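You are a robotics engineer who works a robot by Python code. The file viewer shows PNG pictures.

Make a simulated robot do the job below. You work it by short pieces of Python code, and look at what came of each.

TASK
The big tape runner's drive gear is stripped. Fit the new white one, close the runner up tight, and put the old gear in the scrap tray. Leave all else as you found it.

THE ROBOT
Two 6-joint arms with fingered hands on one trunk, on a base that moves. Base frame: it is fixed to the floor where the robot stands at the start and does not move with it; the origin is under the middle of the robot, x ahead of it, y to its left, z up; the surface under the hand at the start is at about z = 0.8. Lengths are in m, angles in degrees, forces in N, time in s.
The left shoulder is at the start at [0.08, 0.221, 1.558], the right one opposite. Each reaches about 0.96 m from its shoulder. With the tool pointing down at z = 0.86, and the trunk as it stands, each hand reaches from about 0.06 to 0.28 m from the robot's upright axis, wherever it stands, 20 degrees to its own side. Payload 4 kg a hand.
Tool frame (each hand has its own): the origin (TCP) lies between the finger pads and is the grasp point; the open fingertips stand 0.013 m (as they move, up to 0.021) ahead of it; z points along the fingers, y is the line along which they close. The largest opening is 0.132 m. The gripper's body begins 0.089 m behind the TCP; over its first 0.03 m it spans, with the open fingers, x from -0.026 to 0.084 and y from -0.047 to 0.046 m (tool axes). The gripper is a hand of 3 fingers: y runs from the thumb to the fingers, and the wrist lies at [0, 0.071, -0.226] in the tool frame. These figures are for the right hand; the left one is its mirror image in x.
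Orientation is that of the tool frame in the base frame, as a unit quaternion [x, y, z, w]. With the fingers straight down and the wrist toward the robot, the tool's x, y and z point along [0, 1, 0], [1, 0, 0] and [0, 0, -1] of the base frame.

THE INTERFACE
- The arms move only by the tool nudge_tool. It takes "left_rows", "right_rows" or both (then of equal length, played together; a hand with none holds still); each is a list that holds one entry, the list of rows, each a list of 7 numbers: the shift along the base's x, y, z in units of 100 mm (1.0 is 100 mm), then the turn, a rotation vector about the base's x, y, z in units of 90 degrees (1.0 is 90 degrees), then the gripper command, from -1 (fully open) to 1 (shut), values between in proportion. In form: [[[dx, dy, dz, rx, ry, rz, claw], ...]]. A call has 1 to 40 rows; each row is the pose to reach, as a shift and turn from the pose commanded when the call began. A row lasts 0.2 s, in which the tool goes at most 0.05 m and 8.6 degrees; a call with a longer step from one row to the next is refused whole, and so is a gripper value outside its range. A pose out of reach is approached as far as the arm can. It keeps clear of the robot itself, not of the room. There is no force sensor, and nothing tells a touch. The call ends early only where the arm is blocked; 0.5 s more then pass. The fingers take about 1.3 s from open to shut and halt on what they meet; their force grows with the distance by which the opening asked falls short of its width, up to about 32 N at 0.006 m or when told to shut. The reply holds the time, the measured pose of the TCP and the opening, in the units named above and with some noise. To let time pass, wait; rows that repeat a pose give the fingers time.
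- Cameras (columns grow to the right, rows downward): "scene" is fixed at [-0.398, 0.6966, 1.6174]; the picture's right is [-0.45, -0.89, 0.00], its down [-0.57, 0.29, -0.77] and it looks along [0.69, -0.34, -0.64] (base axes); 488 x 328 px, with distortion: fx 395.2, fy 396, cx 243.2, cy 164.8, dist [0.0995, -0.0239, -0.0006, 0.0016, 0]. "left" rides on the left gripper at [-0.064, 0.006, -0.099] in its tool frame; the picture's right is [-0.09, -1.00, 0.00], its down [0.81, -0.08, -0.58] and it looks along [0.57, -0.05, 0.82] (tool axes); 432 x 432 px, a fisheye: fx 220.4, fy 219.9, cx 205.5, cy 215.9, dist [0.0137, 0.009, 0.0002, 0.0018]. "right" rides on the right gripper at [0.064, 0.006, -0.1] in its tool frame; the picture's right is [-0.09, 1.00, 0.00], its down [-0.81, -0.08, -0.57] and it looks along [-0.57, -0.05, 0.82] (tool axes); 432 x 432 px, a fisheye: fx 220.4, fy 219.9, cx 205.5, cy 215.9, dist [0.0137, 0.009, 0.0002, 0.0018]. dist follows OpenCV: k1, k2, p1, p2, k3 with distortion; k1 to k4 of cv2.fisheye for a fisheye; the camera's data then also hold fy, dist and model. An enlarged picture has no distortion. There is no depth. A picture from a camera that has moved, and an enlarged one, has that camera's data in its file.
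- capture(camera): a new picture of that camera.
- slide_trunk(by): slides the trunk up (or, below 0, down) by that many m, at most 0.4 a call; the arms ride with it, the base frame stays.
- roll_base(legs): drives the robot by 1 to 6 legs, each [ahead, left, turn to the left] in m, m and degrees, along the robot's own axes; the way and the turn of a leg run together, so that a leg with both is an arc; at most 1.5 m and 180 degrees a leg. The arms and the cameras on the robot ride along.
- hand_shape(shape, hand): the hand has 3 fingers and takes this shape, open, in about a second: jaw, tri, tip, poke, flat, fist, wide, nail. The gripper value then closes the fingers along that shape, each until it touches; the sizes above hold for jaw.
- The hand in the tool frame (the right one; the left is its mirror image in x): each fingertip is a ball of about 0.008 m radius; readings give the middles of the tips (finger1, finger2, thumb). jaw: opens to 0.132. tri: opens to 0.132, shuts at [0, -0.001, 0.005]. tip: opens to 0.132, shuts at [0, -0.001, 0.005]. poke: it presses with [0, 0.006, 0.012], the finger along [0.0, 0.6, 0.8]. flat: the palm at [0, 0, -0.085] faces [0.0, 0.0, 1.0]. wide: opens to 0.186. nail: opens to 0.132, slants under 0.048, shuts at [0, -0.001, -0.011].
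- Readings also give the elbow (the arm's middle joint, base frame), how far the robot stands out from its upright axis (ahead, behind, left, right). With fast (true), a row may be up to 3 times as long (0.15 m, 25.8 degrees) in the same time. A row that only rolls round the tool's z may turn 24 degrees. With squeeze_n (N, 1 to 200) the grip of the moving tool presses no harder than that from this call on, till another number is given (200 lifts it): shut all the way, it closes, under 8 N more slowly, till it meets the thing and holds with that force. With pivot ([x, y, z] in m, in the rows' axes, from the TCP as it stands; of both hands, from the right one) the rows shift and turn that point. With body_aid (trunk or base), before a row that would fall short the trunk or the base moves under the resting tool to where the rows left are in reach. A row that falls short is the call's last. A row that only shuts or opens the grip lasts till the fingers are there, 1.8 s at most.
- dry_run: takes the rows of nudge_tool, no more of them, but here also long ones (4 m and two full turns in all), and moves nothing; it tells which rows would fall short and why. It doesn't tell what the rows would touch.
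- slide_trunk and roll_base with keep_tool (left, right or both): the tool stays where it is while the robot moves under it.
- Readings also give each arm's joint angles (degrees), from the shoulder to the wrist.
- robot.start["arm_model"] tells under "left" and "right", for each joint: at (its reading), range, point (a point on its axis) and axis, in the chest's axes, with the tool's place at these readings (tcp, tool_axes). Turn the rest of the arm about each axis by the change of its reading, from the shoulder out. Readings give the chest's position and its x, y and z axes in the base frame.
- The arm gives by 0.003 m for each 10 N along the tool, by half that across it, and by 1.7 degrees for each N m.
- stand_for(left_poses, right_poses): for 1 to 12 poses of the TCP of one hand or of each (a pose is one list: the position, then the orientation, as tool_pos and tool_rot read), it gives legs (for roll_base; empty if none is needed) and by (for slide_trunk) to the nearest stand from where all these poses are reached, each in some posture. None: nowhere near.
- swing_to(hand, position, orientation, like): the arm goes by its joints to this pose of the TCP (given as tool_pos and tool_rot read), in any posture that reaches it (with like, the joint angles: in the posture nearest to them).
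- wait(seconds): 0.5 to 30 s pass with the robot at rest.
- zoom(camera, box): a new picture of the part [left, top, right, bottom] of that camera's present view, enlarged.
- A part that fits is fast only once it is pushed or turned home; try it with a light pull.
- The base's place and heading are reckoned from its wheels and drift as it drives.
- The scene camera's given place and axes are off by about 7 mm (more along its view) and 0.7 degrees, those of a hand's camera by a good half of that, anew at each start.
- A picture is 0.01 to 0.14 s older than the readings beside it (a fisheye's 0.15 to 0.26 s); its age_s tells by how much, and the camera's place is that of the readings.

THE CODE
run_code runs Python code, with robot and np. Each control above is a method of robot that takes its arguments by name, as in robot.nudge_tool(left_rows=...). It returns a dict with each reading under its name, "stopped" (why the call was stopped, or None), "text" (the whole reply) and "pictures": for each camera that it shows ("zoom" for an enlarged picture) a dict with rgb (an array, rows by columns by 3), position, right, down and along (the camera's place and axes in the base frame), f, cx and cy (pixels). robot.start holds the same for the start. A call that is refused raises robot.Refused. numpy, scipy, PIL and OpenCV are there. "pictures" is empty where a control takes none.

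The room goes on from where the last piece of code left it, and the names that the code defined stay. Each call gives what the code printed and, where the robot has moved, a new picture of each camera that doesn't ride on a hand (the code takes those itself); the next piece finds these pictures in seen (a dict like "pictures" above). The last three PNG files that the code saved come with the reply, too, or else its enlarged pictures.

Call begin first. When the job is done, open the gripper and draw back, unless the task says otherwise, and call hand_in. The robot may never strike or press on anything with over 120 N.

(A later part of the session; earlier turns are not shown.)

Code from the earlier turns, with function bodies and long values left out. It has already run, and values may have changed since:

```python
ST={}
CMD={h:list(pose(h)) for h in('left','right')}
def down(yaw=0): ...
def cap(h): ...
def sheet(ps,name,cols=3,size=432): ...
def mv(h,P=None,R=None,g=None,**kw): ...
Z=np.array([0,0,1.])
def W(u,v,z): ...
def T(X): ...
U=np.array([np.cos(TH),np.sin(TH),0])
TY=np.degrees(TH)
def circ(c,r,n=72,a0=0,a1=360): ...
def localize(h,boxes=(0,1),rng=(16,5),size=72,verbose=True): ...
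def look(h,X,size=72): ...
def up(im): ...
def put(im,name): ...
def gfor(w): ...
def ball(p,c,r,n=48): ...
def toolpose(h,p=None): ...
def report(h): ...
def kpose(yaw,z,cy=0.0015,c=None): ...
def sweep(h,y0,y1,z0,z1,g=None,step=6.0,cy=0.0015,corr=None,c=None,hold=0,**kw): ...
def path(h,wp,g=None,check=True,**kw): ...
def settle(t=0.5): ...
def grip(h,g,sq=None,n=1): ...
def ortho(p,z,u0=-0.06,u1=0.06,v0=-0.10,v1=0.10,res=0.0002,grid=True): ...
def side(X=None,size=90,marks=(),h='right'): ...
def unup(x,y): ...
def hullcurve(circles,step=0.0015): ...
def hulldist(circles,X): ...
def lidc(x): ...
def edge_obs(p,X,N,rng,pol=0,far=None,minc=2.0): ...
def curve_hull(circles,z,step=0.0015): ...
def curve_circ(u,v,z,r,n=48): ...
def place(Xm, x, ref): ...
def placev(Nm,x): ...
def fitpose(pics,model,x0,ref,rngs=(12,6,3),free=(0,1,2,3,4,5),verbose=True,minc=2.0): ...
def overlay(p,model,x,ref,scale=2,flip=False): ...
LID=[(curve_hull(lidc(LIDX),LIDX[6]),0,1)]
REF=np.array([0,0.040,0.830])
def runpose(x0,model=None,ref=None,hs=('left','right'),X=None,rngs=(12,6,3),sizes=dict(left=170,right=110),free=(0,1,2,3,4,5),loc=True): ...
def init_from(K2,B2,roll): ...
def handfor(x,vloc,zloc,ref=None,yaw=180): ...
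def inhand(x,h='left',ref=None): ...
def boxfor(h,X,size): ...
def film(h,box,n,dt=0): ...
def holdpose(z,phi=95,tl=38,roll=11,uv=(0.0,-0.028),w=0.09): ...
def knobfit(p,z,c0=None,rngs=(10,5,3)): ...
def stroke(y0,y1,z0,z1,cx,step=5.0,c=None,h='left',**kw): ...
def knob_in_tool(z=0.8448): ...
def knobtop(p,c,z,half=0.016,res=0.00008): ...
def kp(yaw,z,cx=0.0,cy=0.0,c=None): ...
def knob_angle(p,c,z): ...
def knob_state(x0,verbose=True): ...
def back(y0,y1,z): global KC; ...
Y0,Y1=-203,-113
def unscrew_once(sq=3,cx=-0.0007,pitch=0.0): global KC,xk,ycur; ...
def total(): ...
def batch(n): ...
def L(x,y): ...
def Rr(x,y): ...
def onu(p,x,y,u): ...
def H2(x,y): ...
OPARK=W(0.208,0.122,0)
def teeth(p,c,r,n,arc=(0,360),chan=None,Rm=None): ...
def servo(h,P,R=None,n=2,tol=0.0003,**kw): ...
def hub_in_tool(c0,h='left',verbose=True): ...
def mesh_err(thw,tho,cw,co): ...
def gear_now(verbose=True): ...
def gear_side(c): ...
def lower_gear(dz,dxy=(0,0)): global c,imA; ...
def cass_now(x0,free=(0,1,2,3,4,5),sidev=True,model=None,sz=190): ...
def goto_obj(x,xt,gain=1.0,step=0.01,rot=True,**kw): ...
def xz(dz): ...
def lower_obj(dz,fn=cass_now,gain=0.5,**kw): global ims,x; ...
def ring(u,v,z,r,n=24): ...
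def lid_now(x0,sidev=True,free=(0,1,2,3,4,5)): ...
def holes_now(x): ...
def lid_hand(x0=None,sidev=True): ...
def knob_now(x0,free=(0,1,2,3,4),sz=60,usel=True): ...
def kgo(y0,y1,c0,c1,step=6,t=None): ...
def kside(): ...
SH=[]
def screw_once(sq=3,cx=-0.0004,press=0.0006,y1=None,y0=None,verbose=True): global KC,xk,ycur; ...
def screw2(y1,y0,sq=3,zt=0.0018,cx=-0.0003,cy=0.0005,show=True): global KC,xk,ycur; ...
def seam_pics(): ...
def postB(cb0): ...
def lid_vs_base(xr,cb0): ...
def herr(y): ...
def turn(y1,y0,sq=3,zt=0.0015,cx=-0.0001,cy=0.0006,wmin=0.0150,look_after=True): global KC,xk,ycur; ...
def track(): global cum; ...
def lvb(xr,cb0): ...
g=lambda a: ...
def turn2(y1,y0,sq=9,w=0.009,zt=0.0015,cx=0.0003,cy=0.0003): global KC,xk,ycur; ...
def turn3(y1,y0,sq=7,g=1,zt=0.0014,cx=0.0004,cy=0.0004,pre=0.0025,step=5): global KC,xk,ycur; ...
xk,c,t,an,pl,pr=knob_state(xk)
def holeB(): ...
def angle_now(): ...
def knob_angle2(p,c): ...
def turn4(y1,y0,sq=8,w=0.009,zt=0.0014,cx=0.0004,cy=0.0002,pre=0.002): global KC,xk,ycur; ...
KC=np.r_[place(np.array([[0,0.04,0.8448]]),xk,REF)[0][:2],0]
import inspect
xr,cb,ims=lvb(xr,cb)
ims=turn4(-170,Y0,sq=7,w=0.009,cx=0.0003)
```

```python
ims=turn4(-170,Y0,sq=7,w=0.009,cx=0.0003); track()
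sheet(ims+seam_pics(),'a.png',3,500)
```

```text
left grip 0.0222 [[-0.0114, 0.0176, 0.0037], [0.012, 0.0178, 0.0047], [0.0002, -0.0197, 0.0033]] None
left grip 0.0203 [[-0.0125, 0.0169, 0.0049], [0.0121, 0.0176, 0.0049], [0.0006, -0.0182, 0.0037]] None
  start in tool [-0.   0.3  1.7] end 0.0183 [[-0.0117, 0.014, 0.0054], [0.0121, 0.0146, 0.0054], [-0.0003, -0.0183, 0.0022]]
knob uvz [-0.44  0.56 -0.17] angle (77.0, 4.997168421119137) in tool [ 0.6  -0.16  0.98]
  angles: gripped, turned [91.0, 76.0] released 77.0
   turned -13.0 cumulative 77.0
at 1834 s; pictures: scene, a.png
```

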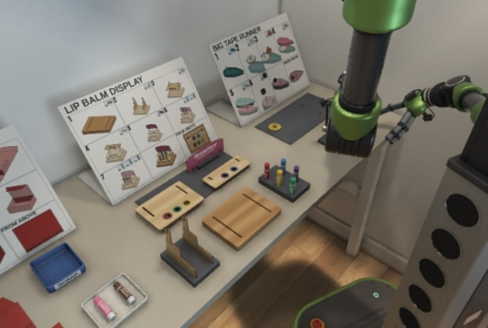

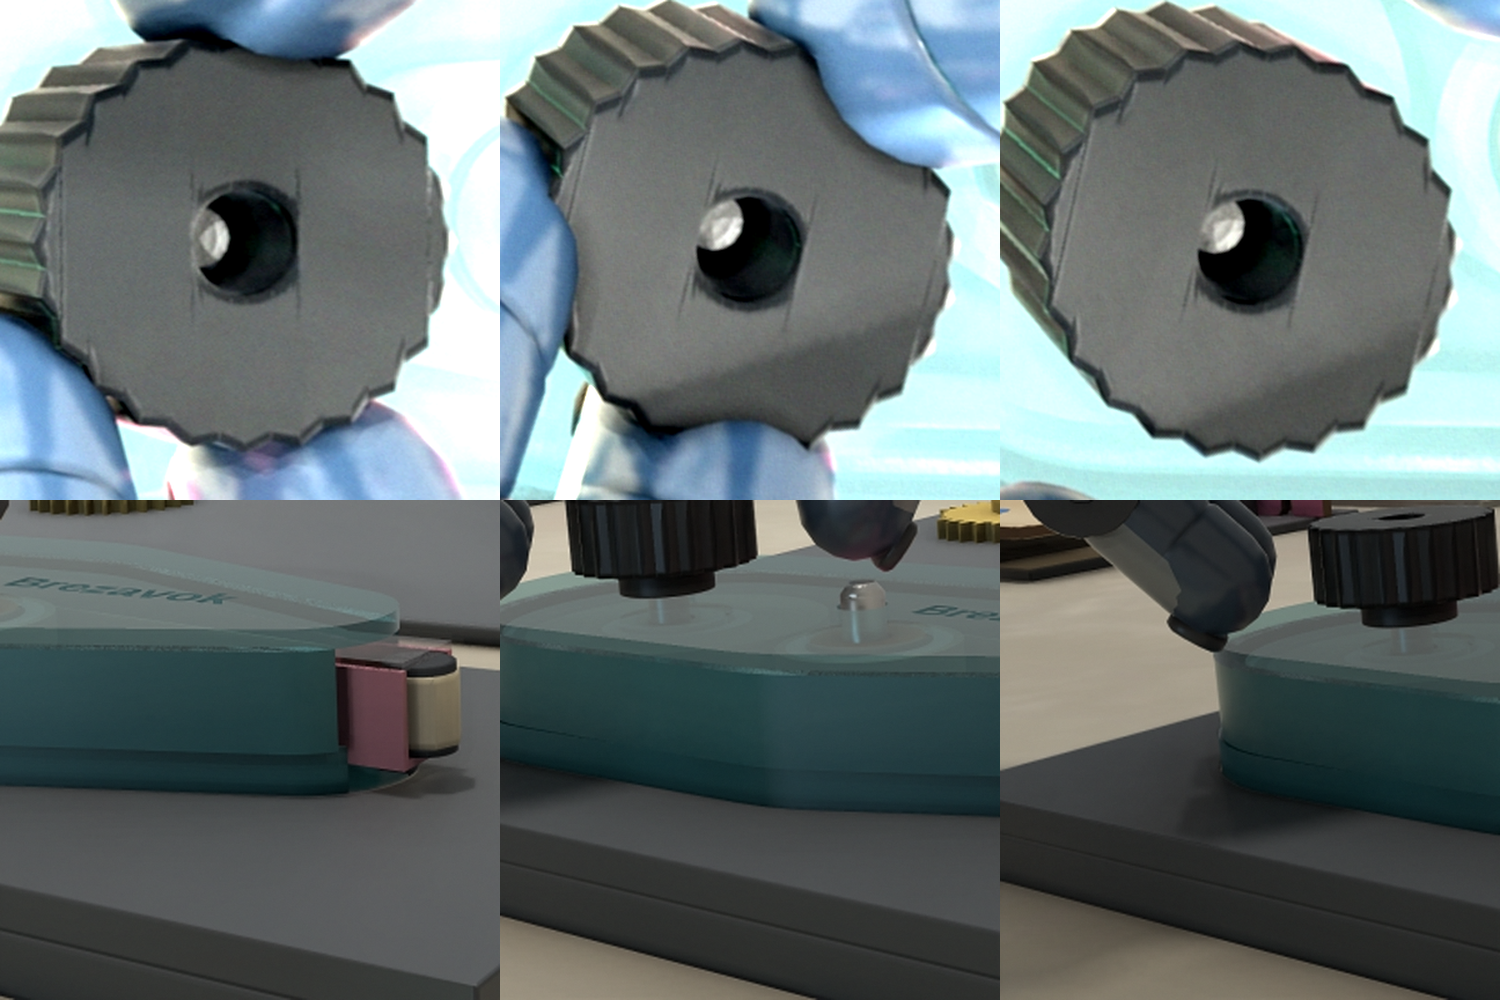

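```python
P,R=CMD['left']
mv('left',P+Z*0.025,g=gfor(0.05),quiet=True)
mv('left',W(0,0.02,0.868),down(TY+180),g=-0.5,quiet=True); settle(1)
xr,cb,ims=lvb(xr,cb)
pl=look('left',W(0,0.0,0.825),200)
sheet([up(pl)]+ims[1:]+[up(look('left',W(0,-0.045,0.822),70)),up(look('left',W(0,0.02,0.822),100)),up(look('right',W(-0.01,0.0,0.822),130))],'a.png',3,590)
```

```text
lid [-0.1  -0.01 -0.05] yaw -1.08 | A [-0.44 40.07] B [-0.27  3.6 ] base yaw 0.27 | hole-post A [ 0.48 -0.18] B [-0.37 -0.11]
at 1837 s; pictures: scene, a.png
```

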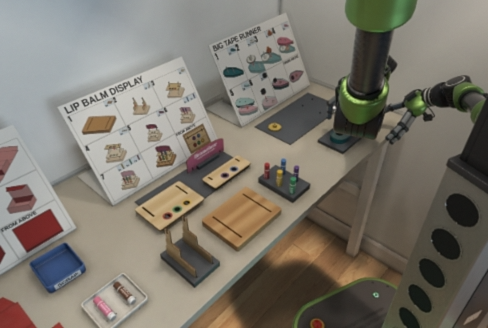

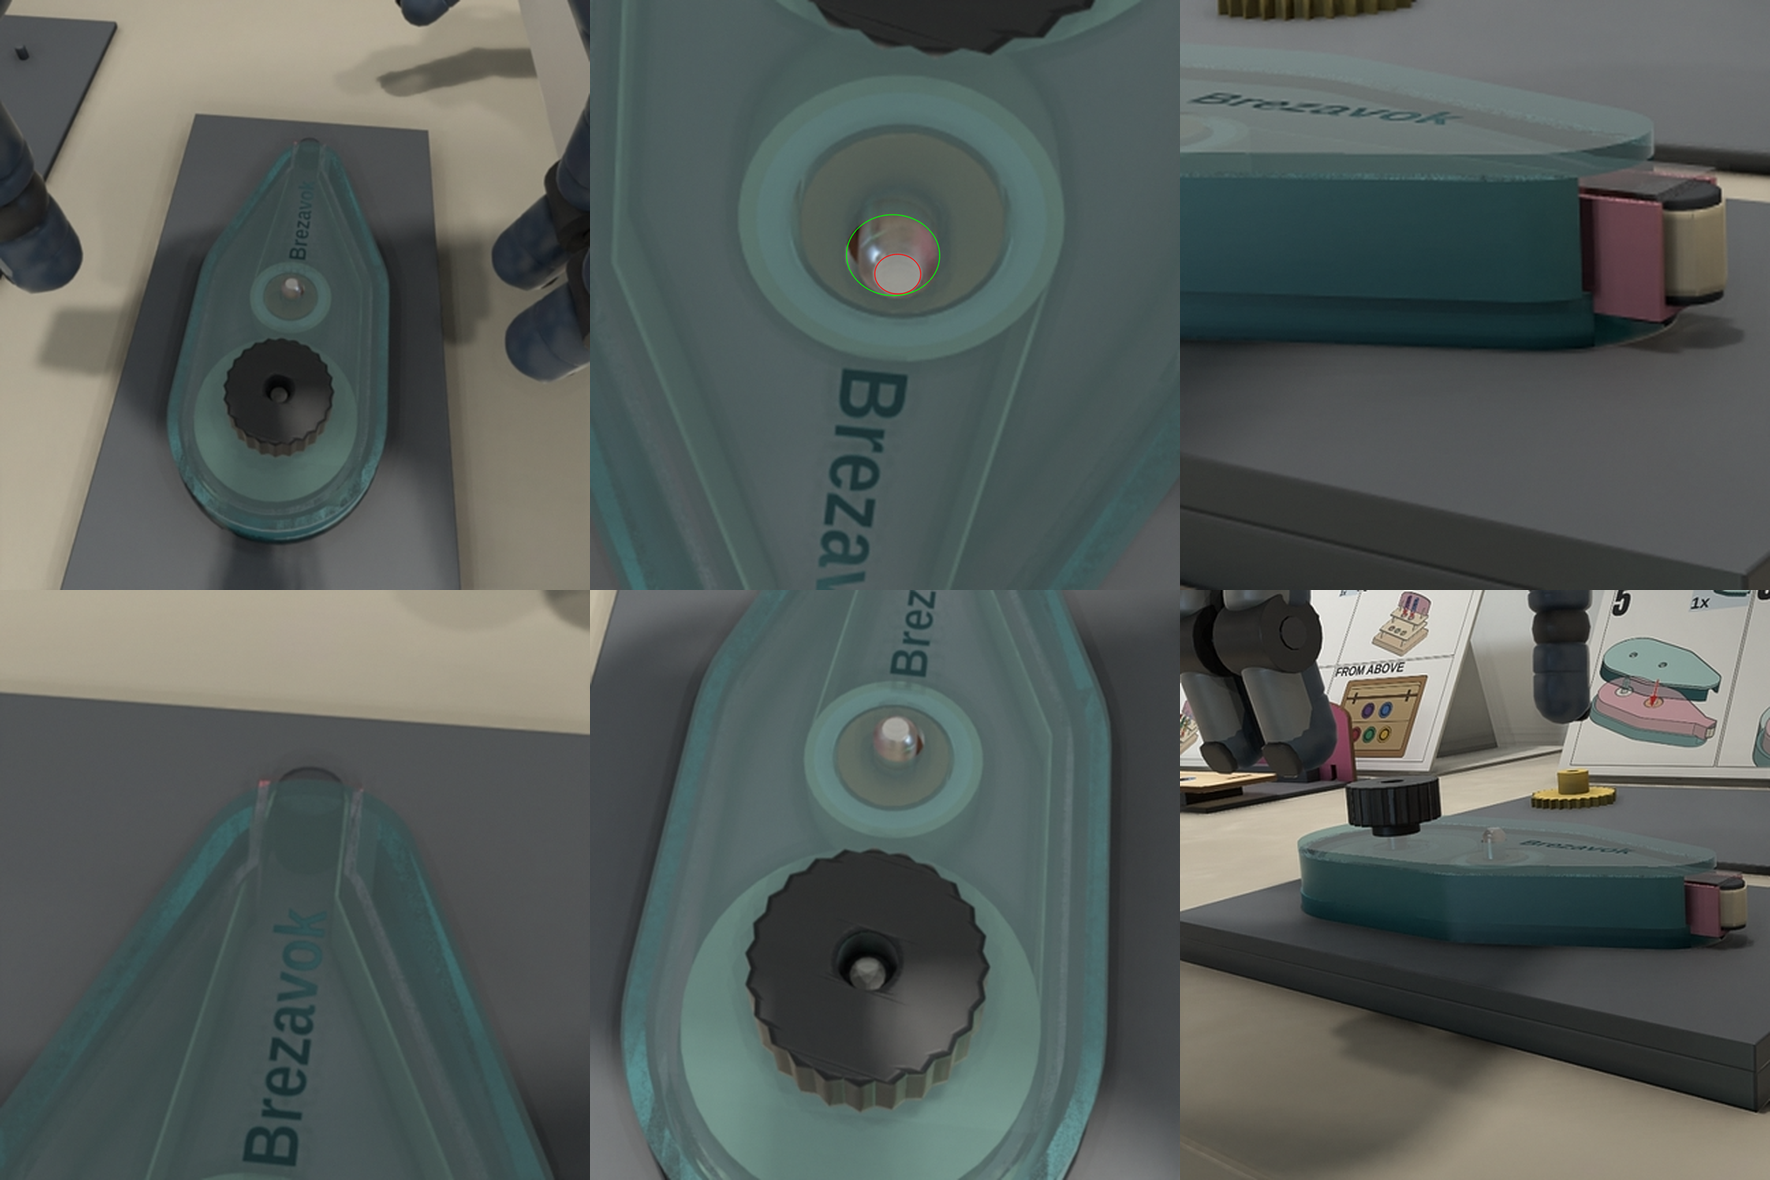

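```python
print({k:v for k,v in ST.items() if k not in('pictures','text')})
print(OPARK,T(OPARK) if np.ndim(OPARK) and len(OPARK)==3 else None)
print('RV',T(CMD['right'][0]), CMD['right'][1].as_matrix())
z=up(look('right',W(0.33,0.03,0.9),190))
sheet([z],'a.png',1,900)
```

```text
{'stopped': None, 'clock': 1837.4, 'left_tool_pos': [0.4525, -0.1068, 0.8704], 'left_tool_rot': [0.823, -0.568, -0.002, 0.0], 'left_grip_width': 0.0994, 'left_shape': 'jaw', 'left_fingertips': [[-0.0121, 0.0571, 0.0044], [0.0121, 0.0565, 0.0058], [-0.0007, -0.0573, 0.0044]], 'left_joint angles': [-49.2, 13.4, 0.0, 76.8, -38.2, -77.6, -105.9], 'left_elbow': [0.1616, 0.1273, 1.1307], 'right_tool_pos': [0.3939, -0.2317, 0.85], 'right_tool_rot': [-0.498, 0.778, 0.204, 0.323], 'right_grip_width': 0.1321, 'right_shape': 'jaw', 'right_fingertips': [[0.0122, 0.0735, 0.0057], [-0.0128, 0.0739, 0.0052], [-0.0006, -0.0751, 0.0037]], 'right_joint angles': [34.3, -21.7, 0.0, 98.4, 58.1, -48.9, 158.2], 'right_elbow': [-0.0037, -0.1622, 1.1276], 'trunk travel left (down, up)': [-0.741, 0.099], 'robot x, y, heading': [0.0016, 0.0001, -0.0], 'stands out': [0.528, 0.29, 0.321, 0.403], 'chest position': [0.0021, -0.0011, 1.4898], 'chest axes': [[1.0, 0.0, -0.0013], [0.0, 1.0, 0.0008], [0.0013, -0.0008, 1.0]], 'arm_model': {'left': {'at': [-9.77, 61.52, 0.0, 14.49, 6.9, -115.29, 10.49], 'range': [[-107.0, 107.0], [-66.0, 124.0], [0.0, 0.0], [2.0, 147.0], [-164.0, 164.0], [-115.0, 115.0], [-172.0, 172.0]], 'point': [[0.0735, 0.2214, 0.104], [0.0739, 0.2213, 0.0004], [0.1716, 0.2045, -0.0529], [0.4171, 0.1623, -0.1437], [0.513, 0.1458, -0.2066], [0.7356, 0.1074, -0.262], [0.691, 0.1074, -0.3159]], 'axis': [[-0.0039, 0.0003, 1.0], [-0.1698, -0.9855, -0.0003], [0.0, 0.0, 0.0], [-0.1698, -0.9855, -0.0003], [-0.9572, 0.1648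, 0.2379], [-0.1403, -0.9832, 0.1164], [0.6378, 0.0002, 0.7702]], 'slides': [False, False, False, False, False, False, False], 'tcp': [0.6664, 0.1074, -0.488], 'tool_axes': [[0.0001, 1.0, -0.0003], [1.0, -0.0001, 0.0065], [0.0065, -0.0003, -1.0]]}, 'right': {'at': [0.0, 38.66, 0.0, 37.5, 0.0, -116.01, 0.0], 'range': [[-107.0, 107.0], [-66.0, 124.0], [0.0, 0.0], [2.0, 147.0], [-164.0, 164.0], [-115.0, 115.0], [-172.0, 172.0]], 'point': [[0.0735, -0.2203, 0.1041], [0.0739, -0.2203, 0.0005], [0.1445, -0.2204, -0.0871], [0.3389, -0.2204, -0.2676], [0.4363, -0.2204, -0.3302], [0.6623, -0.2205, -0.3849], [0.6177, -0.2205, -0.4389]], 'axis': [[0.0039, -0.0003, -1.0], [0.0, -1.0, 0.0003], [0.0, 0.0, 0.0], [0.0, -1.0, 0.0003], [0.9719, -0.0001, -0.2354], [0.0, -1.0, 0.0004], [-0.6378, -0.0003, -0.7702]], 'slides': [False, False, False, False, False, False, False], 'tcp': [0.5931, -0.2206, -0.611], 'tool_axes': [[0.0, 1.0, -0.0004], [1.0, 0.0, 0.0065], [0.0065, -0.0004, -1.0]]}}, 'left hand out of reach, approached as far as the arm can': 'row 1 (row 1: joint 5 at its end (1 is at the shoulder); short by 0.028 m and 0.0 degrees)', "left joints allow a turn about the tool's z of": [50.0, -80.0], "right joints allow a turn about the tool's z of": [0.0, -110.0], 'stopped in row 4 (right hand)': 'the arm was blocked; the commanded pose is now the measured one'}
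[0.6107 0.0613 0.    ] [0.208 0.122 0.   ]
RV [-0.0965 -0.0744  0.85  ] [[-0.2988 -0.9063  0.2988]
 [-0.6409  0.4226  0.6409]
 [-0.7071  0.     -0.7071]]
at 1837 s; pictures: a.png
```

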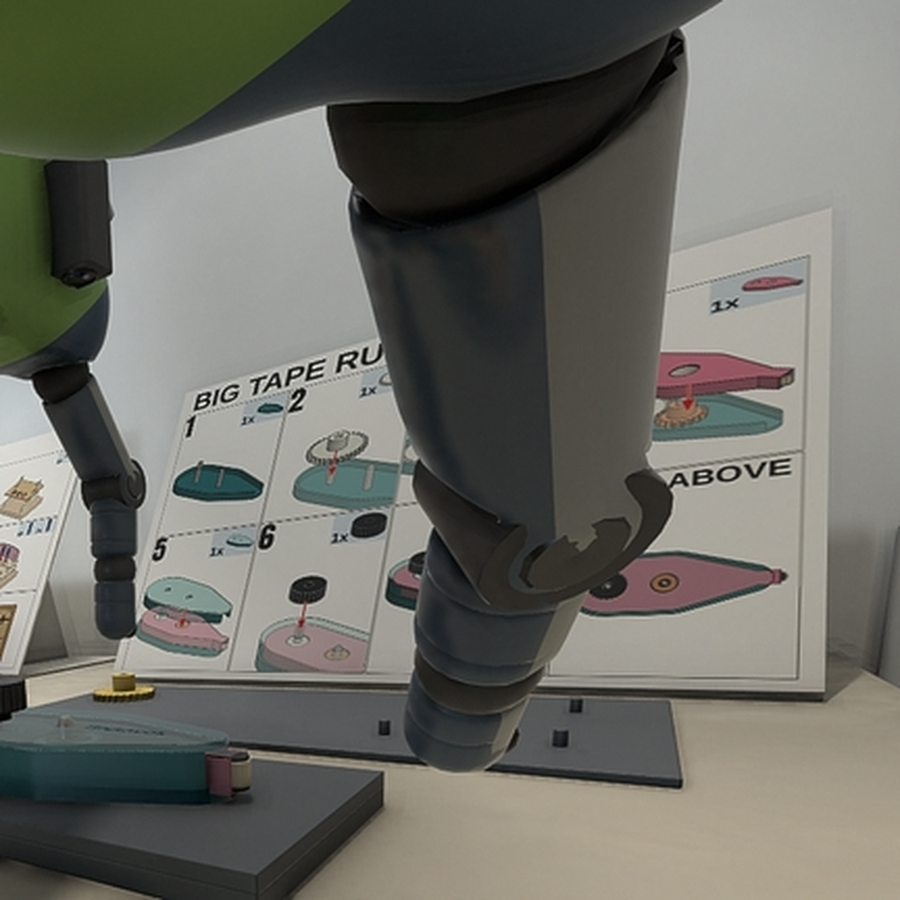

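```python
prev=None
for i,(x_,a_) in enumerate(SH): print(i,a_,round(x_[2]*1000,2),end=' | ')
```

```text
0 27.0 4.05 | 1 121.0 3.85 | 2 33.0 3.48 | 3 126.0 3.4 | 4 37.0 3.05 | 5 130.0 2.91 | 6 42.0 2.62 | 7 134.0 2.37 | 8 66.0 2.05 | 9 158.0 2.0 | 10 70.0 1.71 | 11 161.0 1.45 | 12 73.0 1.29 | 13 171.0 0.95 | 14 89.0 0.76 | 15 3.0 0.52 | 16 96.0 0.3 | 17 9.0 0.14 | 18 160.0 0.03 | 19 128.0 0.14 | 20 130.0 0.13 | 21 131.0 0.09 | 22 158.0 0.18 | 23 21.0 0.12 | 24 100.0 0.19 | 25 72.0 0.16 | 26 37.0 0.1 | 27 12.0 0.04 | 28 6.0 0.02 | 29 177.0 0.13 | 30 129.0 0.16 | 31 140.0 0.19 | 32 127.0 -0.03 | 33 120.0 0.13 | 34 119.0 0.09 | 35 80.0 0.13 | 36 8.0 0.48 | 37 127.0 0.34 | 38 62.0 0.79 | 39 20.0 0.05 | 40 15.0 0.02 | 41 156.0 -0.13 | 42 14.0 0.26 | 43 70.0 0.3 | 44 37.0 0.13 | 45 5.0 0.08 | 46 157.0 0.02 | 47 128.0 0.0 | 48 99.0 -0.05 | 49 90.0 -0.11 | 50 77.0 -0.17 |
at 1837 s; pictures: none, as the robot has not moved
```

```python
print(KC,T(KC),Y0,xk)
```

```text
[ 0.4441 -0.0885  0.    ] [-0.0007  0.0405  0.    ] -203 [-0.0004  0.0006 -0.0002  0.      0.      0.    ]
at 1837 s; pictures: none, as the robot has not moved
```

```python
mv('left',*kp(-170,0.868),g=gfor(0.038),quiet=True)
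mv('left',*kp(-170,0.850),quiet=True); 
mv('left',*kp(-170,0.8442),n=2,quiet=True); settle(); ycur=-170
ims=turn4(-170,Y0,sq=8,w=0.009,cx=0.0003); track()
sheet(ims+seam_pics(),'a.png',3,500)
```

```text
left grip 0.0215 [[-0.0115, 0.018, 0.0057], [0.0119, 0.0191, 0.0047], [0.0008, -0.0191, 0.0042]] None
left grip 0.0164 [[-0.012, 0.0128, 0.005], [0.0128, 0.0147, 0.0048], [-0.0003, -0.0161, 0.0027]] None
  start in tool [0.6 0.3 1. ] end 0.0135 [[-0.012, 0.0105, 0.0042], [0.0123, 0.0138, 0.0056], [0.0001, -0.0146, 0.0023]]
knob uvz [-0.77  0.39 -0.13] angle (41.0, 4.038691132936133) in tool [0.59 1.31 2.13]
  angles: gripped, turned [73.0, 46.0] released 41.0
   turned -36.0 cumulative 41.0
at 1853 s; pictures: scene, a.png
```

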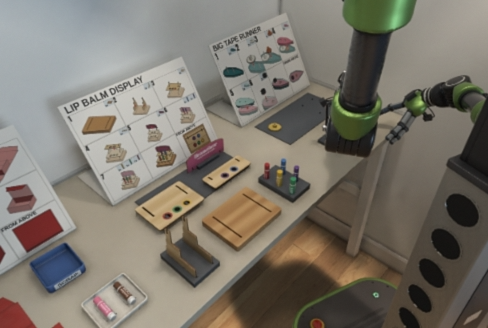

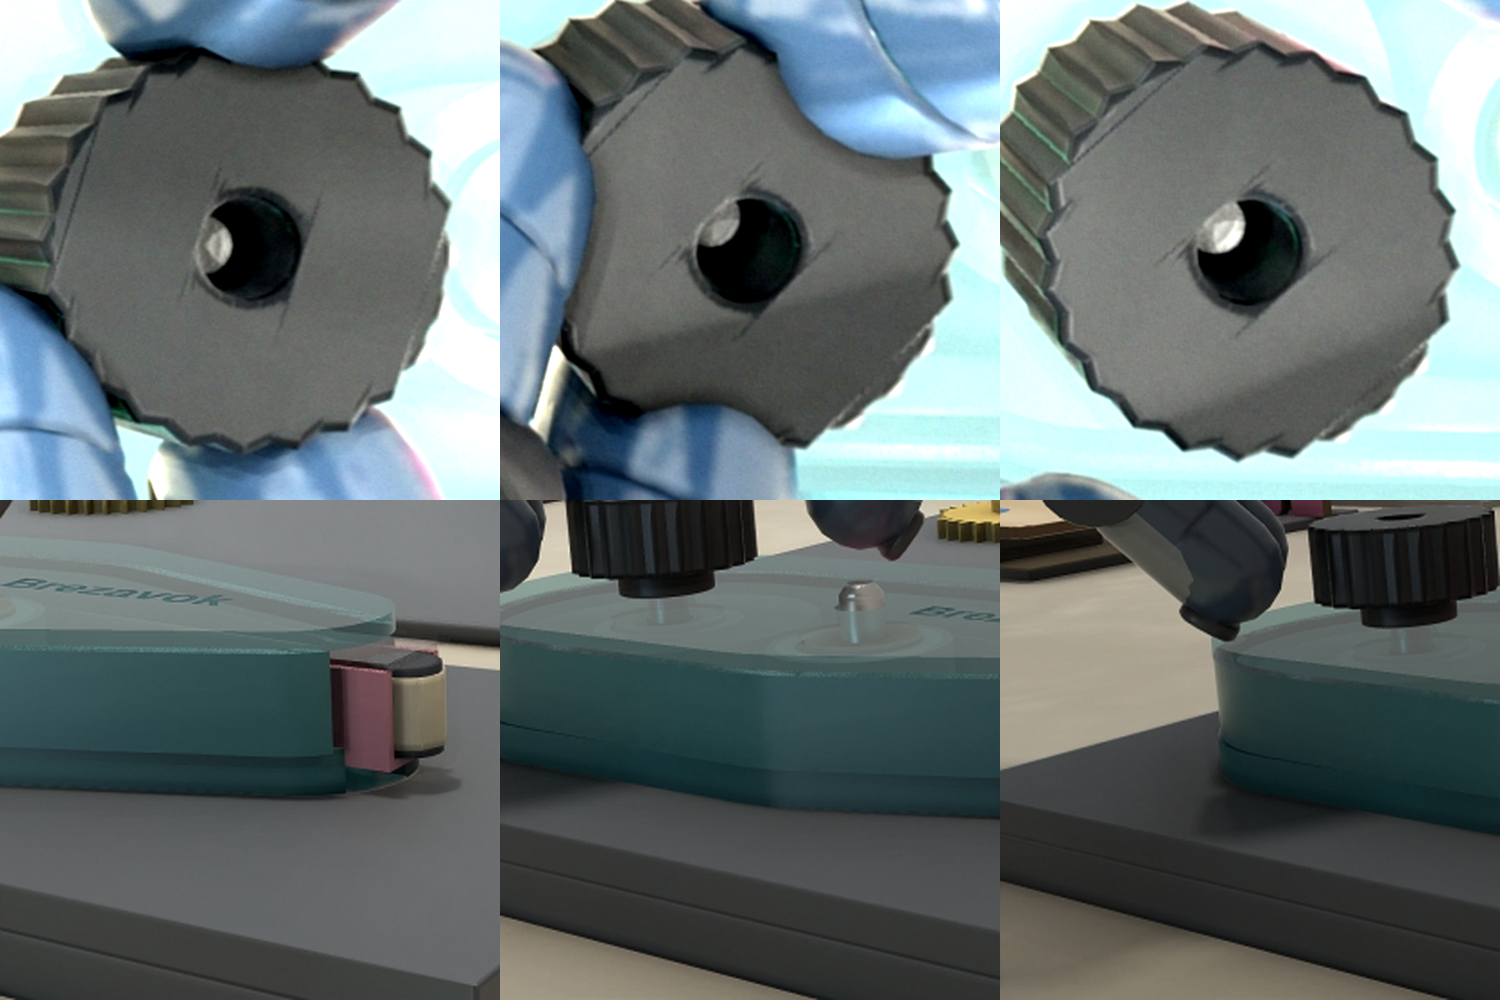

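```python
ims=turn4(-170,Y0,sq=8,w=0.009,cx=0.0003,zt=0.001); track()
sheet(ims+seam_pics(),'a.png',3,500)
```

```text
left grip 0.0234 [[-0.0115, 0.0167, 0.004], [0.0114, 0.0182, 0.004], [0.0001, -0.0195, 0.003]] None
left grip 0.0183 [[-0.0124, 0.0117, 0.0039], [0.0119, 0.0144, 0.0039], [0.0, -0.0161, 0.0022]] None
  start in tool [ 0.3 -0.1  0.8] end 0.0173 [[-0.0119, 0.0138, 0.0044], [0.0117, 0.0114, 0.0048], [0.0, -0.0161, 0.0022]]
knob uvz [ 0.61 -0.15 -0.06] angle (30.0, 5.226616581589161) in tool [ 0.06 -1.89  0.01]
  angles: gripped, turned [40.0, 32.0] released 30.0
   turned -11.0 cumulative 30.0
at 1867 s; pictures: scene, a.png
```

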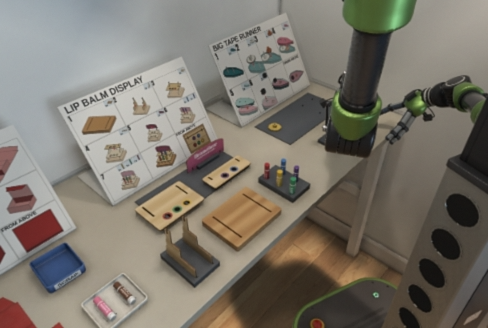

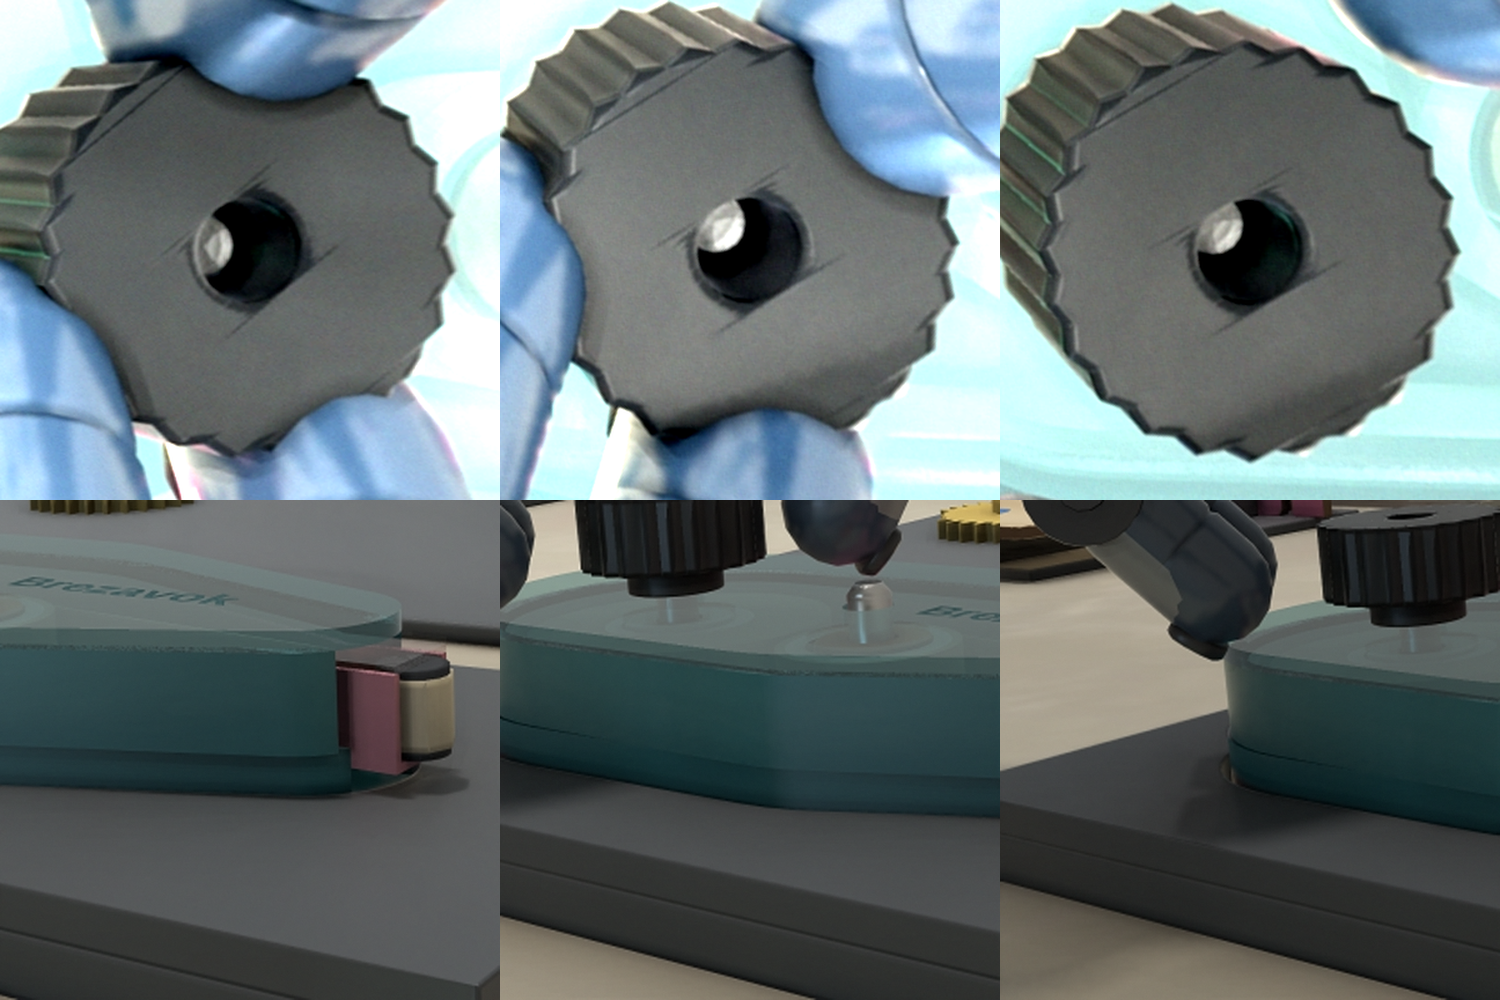

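```python
ims=turn4(-170,Y0,sq=8,w=0.009,cx=0.0003,zt=0.001); track()
sheet(ims+seam_pics(),'a.png',3,500)
```

```text
left grip 0.0243 [[-0.0119, 0.0181, 0.0035], [0.0116, 0.0185, 0.0052], [0.0005, -0.0201, 0.0029]] None
left grip 0.0192 [[-0.0122, 0.0138, 0.0033], [0.012, 0.0153, 0.004], [-0.0006, -0.0154, 0.0025]] None
  start in tool [ 0.  -0.2  0.9] end 0.0149 [[-0.0116, 0.0148, 0.0045], [0.0116, 0.0119, 0.0038], [-0.0004, -0.014, 0.0032]]
knob uvz [-0.47  0.69 -0.07] angle (29.0, 4.376852249964631) in tool [1.02 0.29 0.85]
  angles: gripped, turned [32.0, 26.0] released 29.0
   turned -1.0 cumulative 29.0
at 1880 s; pictures: scene, a.png
```

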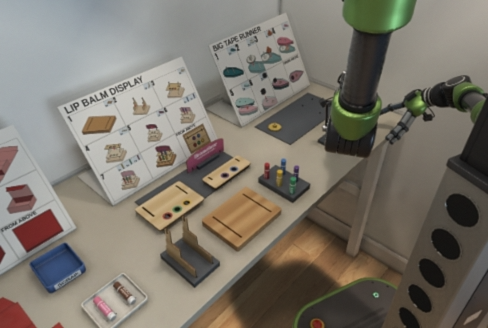

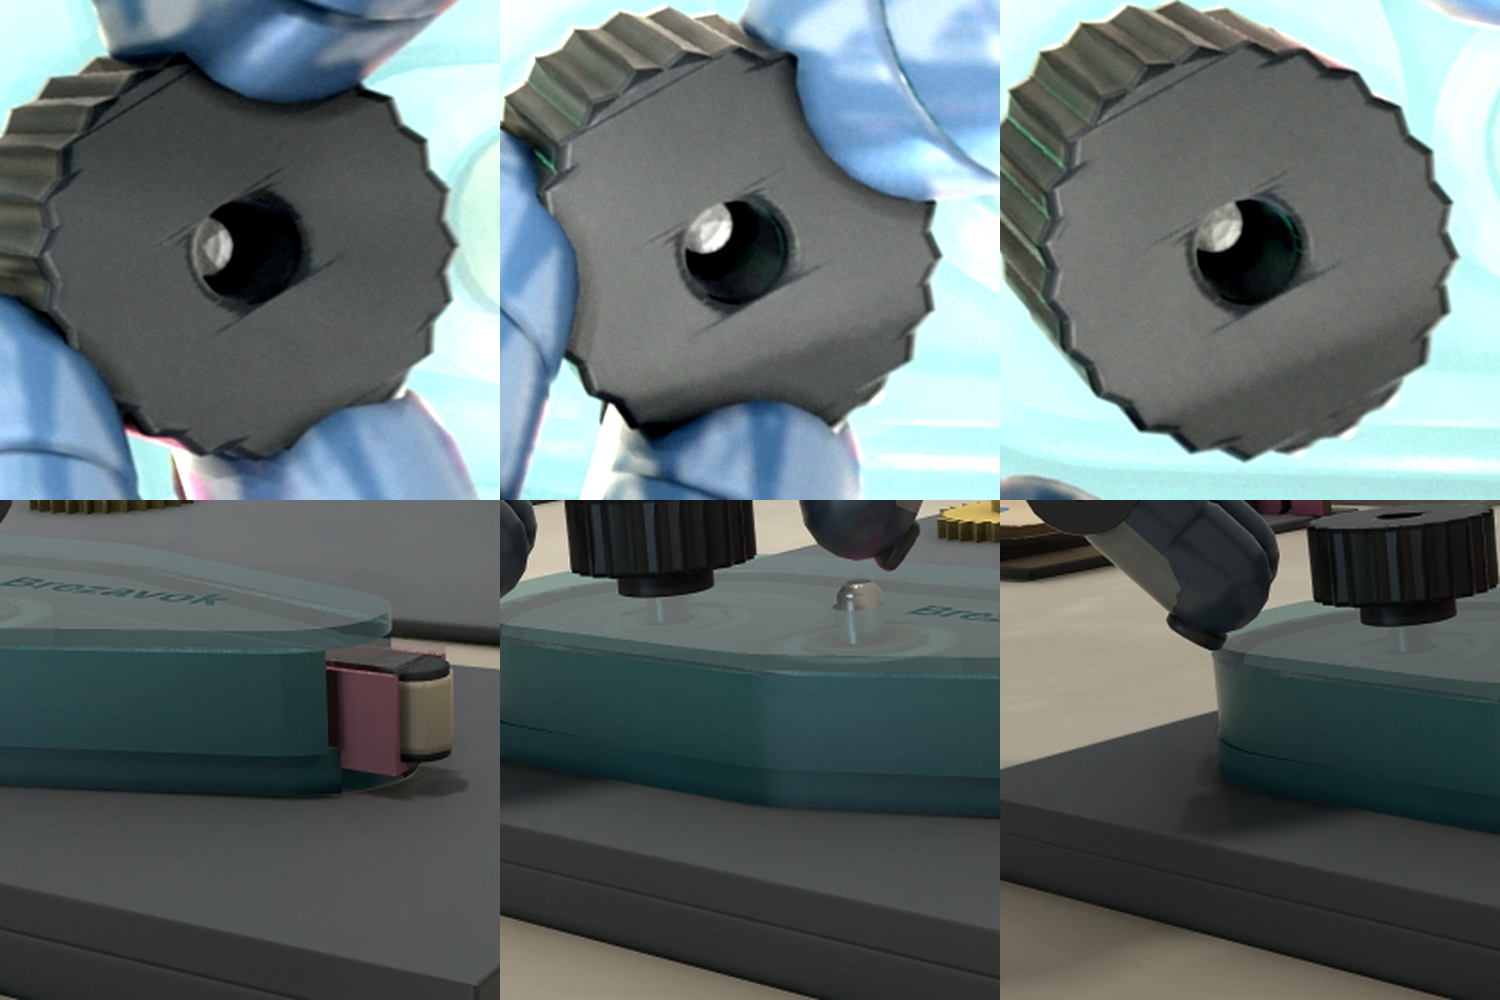

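```python
P,R=CMD['left']
mv('left',P+Z*0.025,g=gfor(0.05),quiet=True)
mv('left',W(0,0.02,0.868),down(TY+180),g=-0.5,quiet=True); settle(1)
xr,cb,ims=lvb(xr,cb)
pl=look('left',W(0,0.0,0.825),200)
sheet([up(pl)]+ims[1:]+[up(look('left',W(0,-0.045,0.822),70)),up(look('left',W(0,0.02,0.822),100)),up(look('right',W(-0.01,0.0,0.822),130))],'a.png',3,590)
```

```text
lid [-0.07  0.65 -0.14] yaw -2.04 | A [-0.6  40.42] B [-0.73  3.82] base yaw -0.21 | hole-post A [0.67 0.12] B [-0.49  0.34]
at 1884 s; pictures: scene, a.png
```

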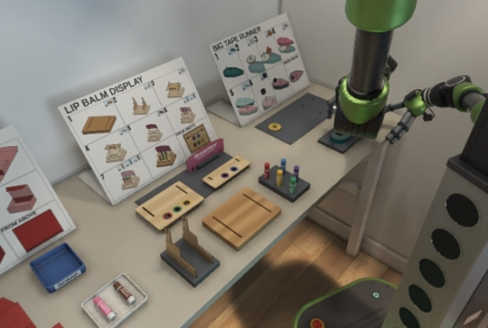

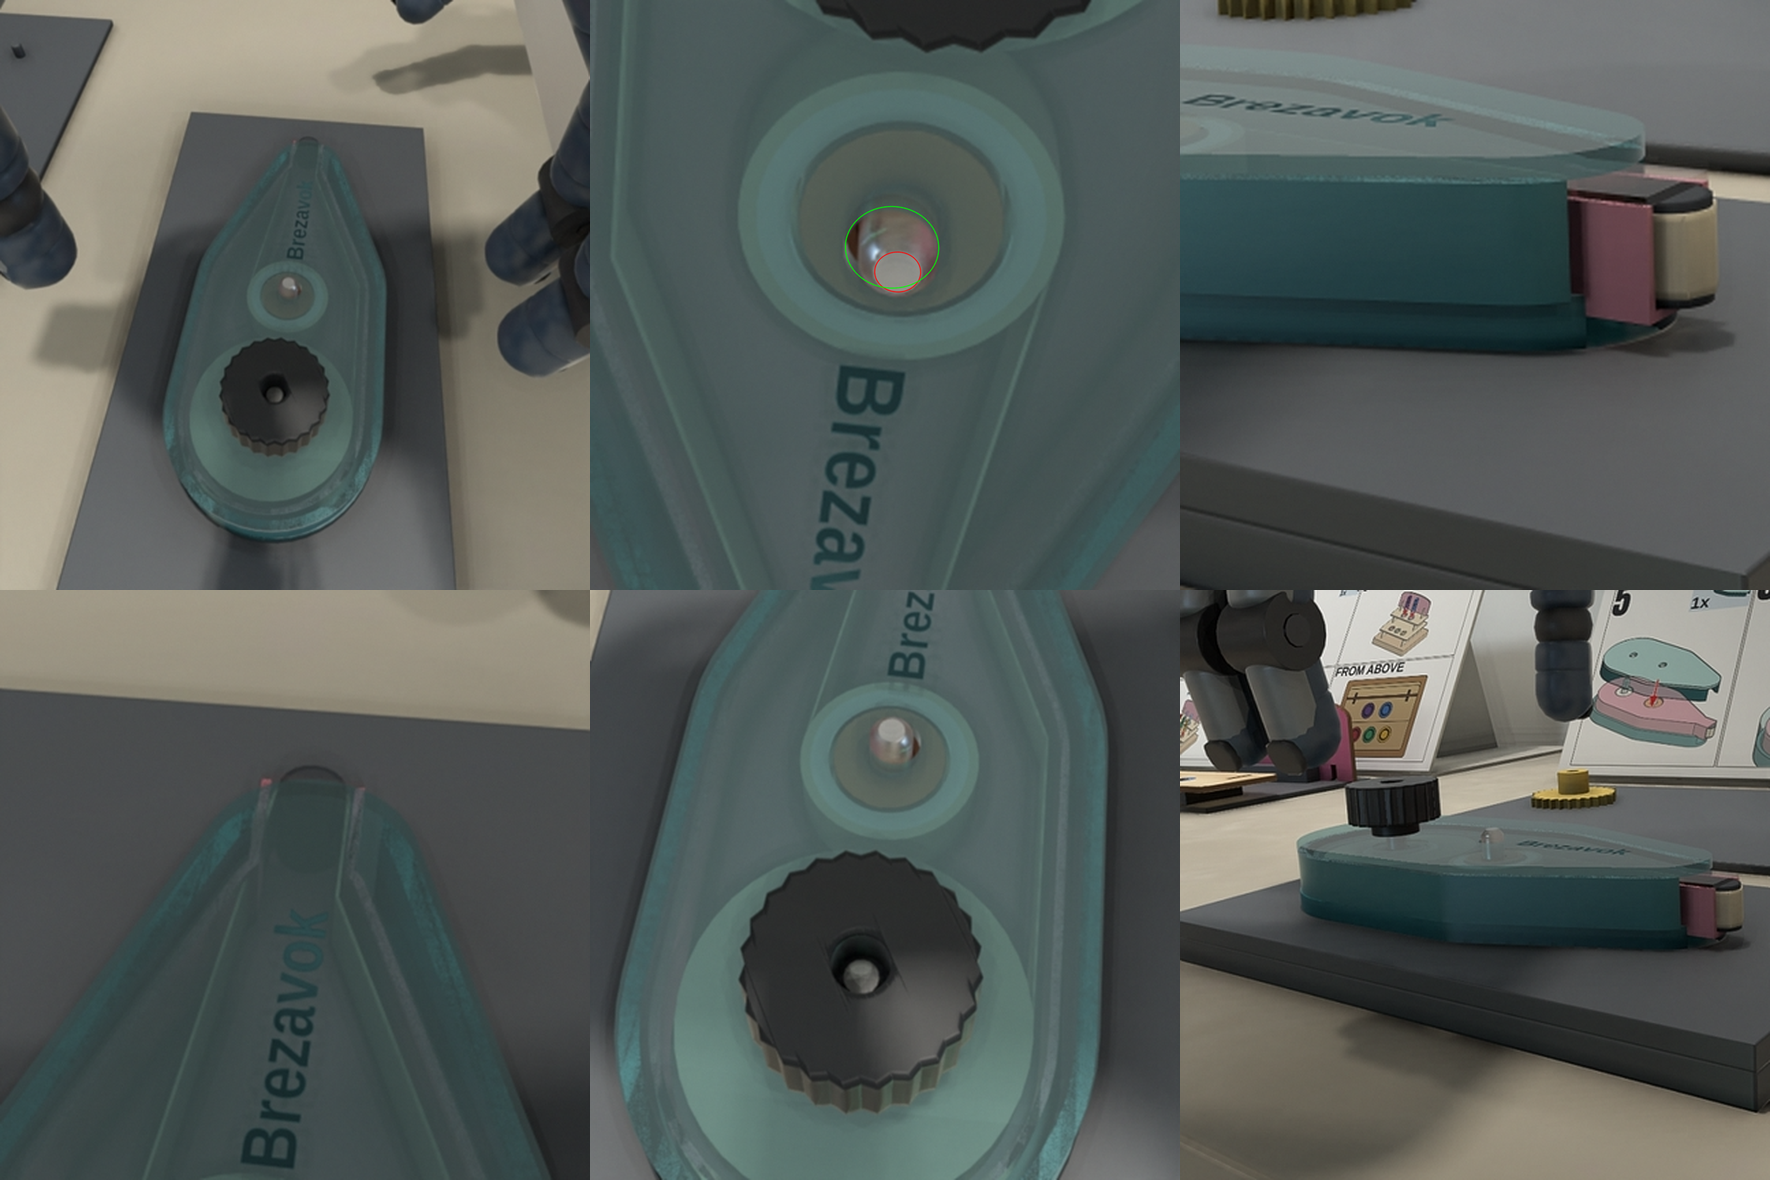

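```python
print(type(LID),len(LID))
for it in LID[:3]: print(type(it), np.shape(it) if not isinstance(it,(tuple,dict)) else [np.shape(a) for a in it])
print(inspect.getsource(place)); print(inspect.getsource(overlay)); print(REF)
```

```text
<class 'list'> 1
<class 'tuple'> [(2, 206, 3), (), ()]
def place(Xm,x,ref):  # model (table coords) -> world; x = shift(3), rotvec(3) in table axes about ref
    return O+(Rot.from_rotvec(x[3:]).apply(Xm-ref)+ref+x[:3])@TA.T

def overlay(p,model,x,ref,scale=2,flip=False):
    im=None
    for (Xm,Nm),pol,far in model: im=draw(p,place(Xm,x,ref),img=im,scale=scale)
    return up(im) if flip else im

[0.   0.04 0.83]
at 1884 s; pictures: none, as the robot has not moved
```

```python
E=T(place(LID[0][0][0],xr,REF))
En=E[(E[:,0]<0)]
En=En[np.argsort(En[:,1])]
print((En[En[:,1]<0.01][::5]*1000).round(1))
def gapc(Cs):
    return [np.min(np.linalg.norm(E-c_,axis=1))-0.008 for c_ in Cs]
def tips():
    localize('left',verbose=False); P,R=toolpose('left'); return T(P+R.apply(np.array(ST['left_fingertips'])))
mv('left',W(0.0,-0.035,0.868),down(TY+180),g=gfor(0.07),quiet=True,squeeze_n=8)
mv('left',W(0.0,-0.035,0.846),quiet=True); settle(1)
C=tips(); print((C*1000).round(1),np.round(gapc(C),4))
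sheet([up(look('left',W(-0.01,-0.03,0.83),200)),up(look('right',W(-0.015,-0.03,0.825),100)),up(look('right',W(-0.011,-0.048,0.817),36))],'a.png',3,590)
```

```text
[[ -2.7 -58.1 830.1]
 [ -8.5 -56.8 830.1]
 [-13.8 -51.6 830.1]
 [-16.3 -44.6 830.1]
 [-18.7 -37.5 830.1]
 [-21.1 -30.4 830.1]
 [-23.5 -23.3 830.1]
 [-25.9 -16.2 830.1]
 [-28.3  -9.1 830.1]
 [-30.1  -1.8 830.1]
 [-30.2   5.7 830.1]]
[[-42.9 -23.4 843.4]
 [-42.8 -47.6 843.4]
 [ 44.6 -35.1 843.8]] [0.0148 0.0213 0.0231]
at 1886 s; pictures: scene, a.png
```

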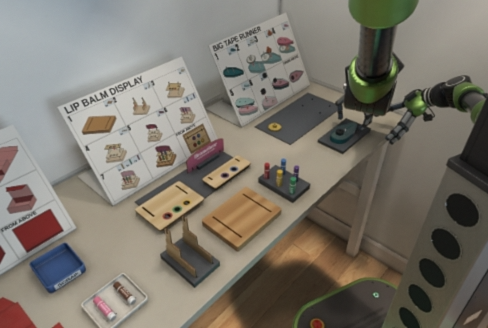

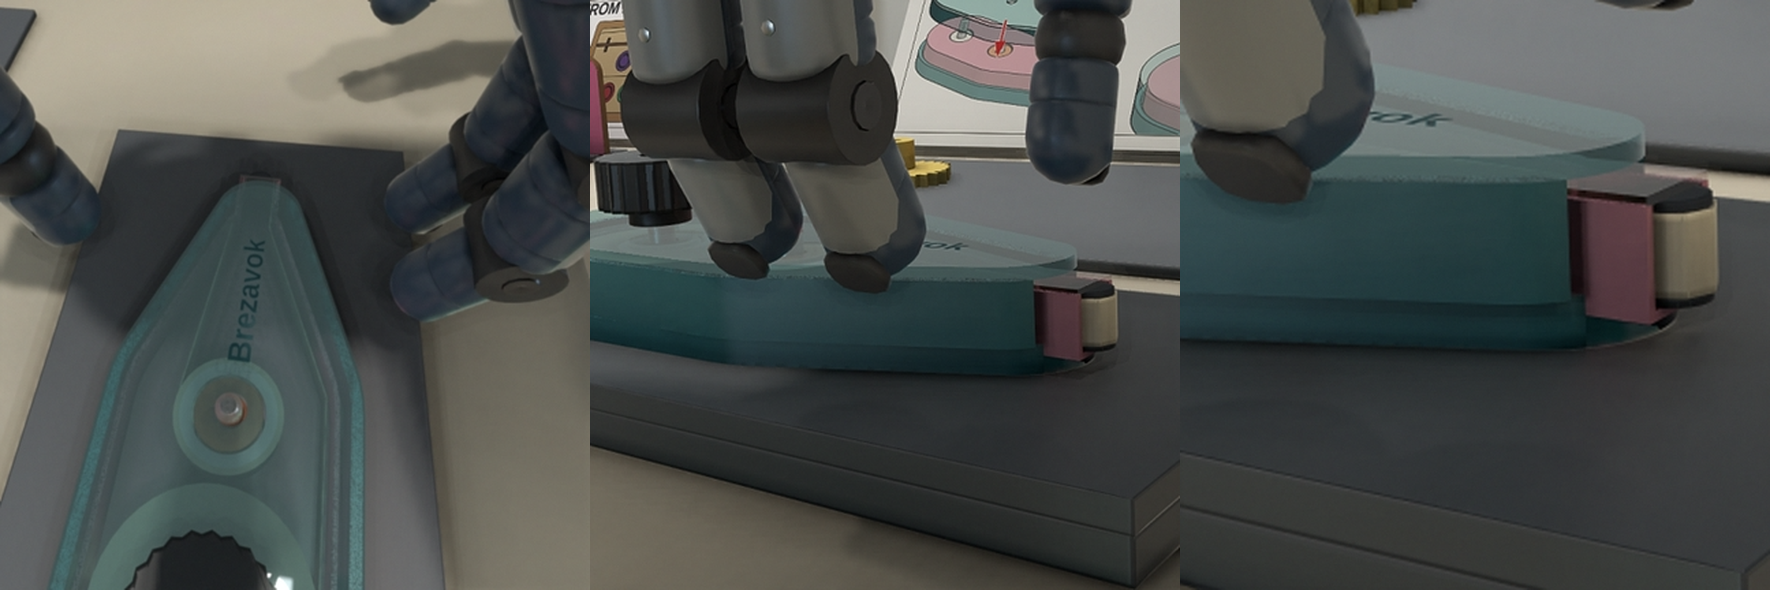

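```python
mv('left',CMD['left'][0]-Z*0.0083+U*0.005,n=3,quiet=True); settle()
mv('left',CMD['left'][0]+U*0.005,n=3,quiet=True); settle()
C=tips(); print((C*1000).round(1),np.round(gapc(C),4))
localize('right',verbose=False)
def seam(): return up(look('right',W(-0.011,-0.048,0.817),36))
SI=[seam()]
def pushstep(du=0.0007,dz=0):
    mv('left',CMD['left'][0]+U*du+Z*dz,n=1,quiet=True,check=False); settle()
    C=tips(); print((C[0]*1000).round(1),round(gapc(C)[0]*1000,2),ST['left_grip_width']); SI.append(seam())
for i in range(3): pushstep()
sheet(SI,'a.png',2,600)
```

```text
[[-32.7 -23.8 835.3]
 [-32.5 -48.  835.2]
 [ 54.9 -35.3 835.8]] [0.0023 0.0092 0.0299]
[-32.1 -23.5 834.3] 1.32 0.0703
[-30.8 -24.  834.8] 0.57 0.0703
[-30.9 -23.9 834.8] 0.61 0.0703
at 1892 s; pictures: scene, a.png
```

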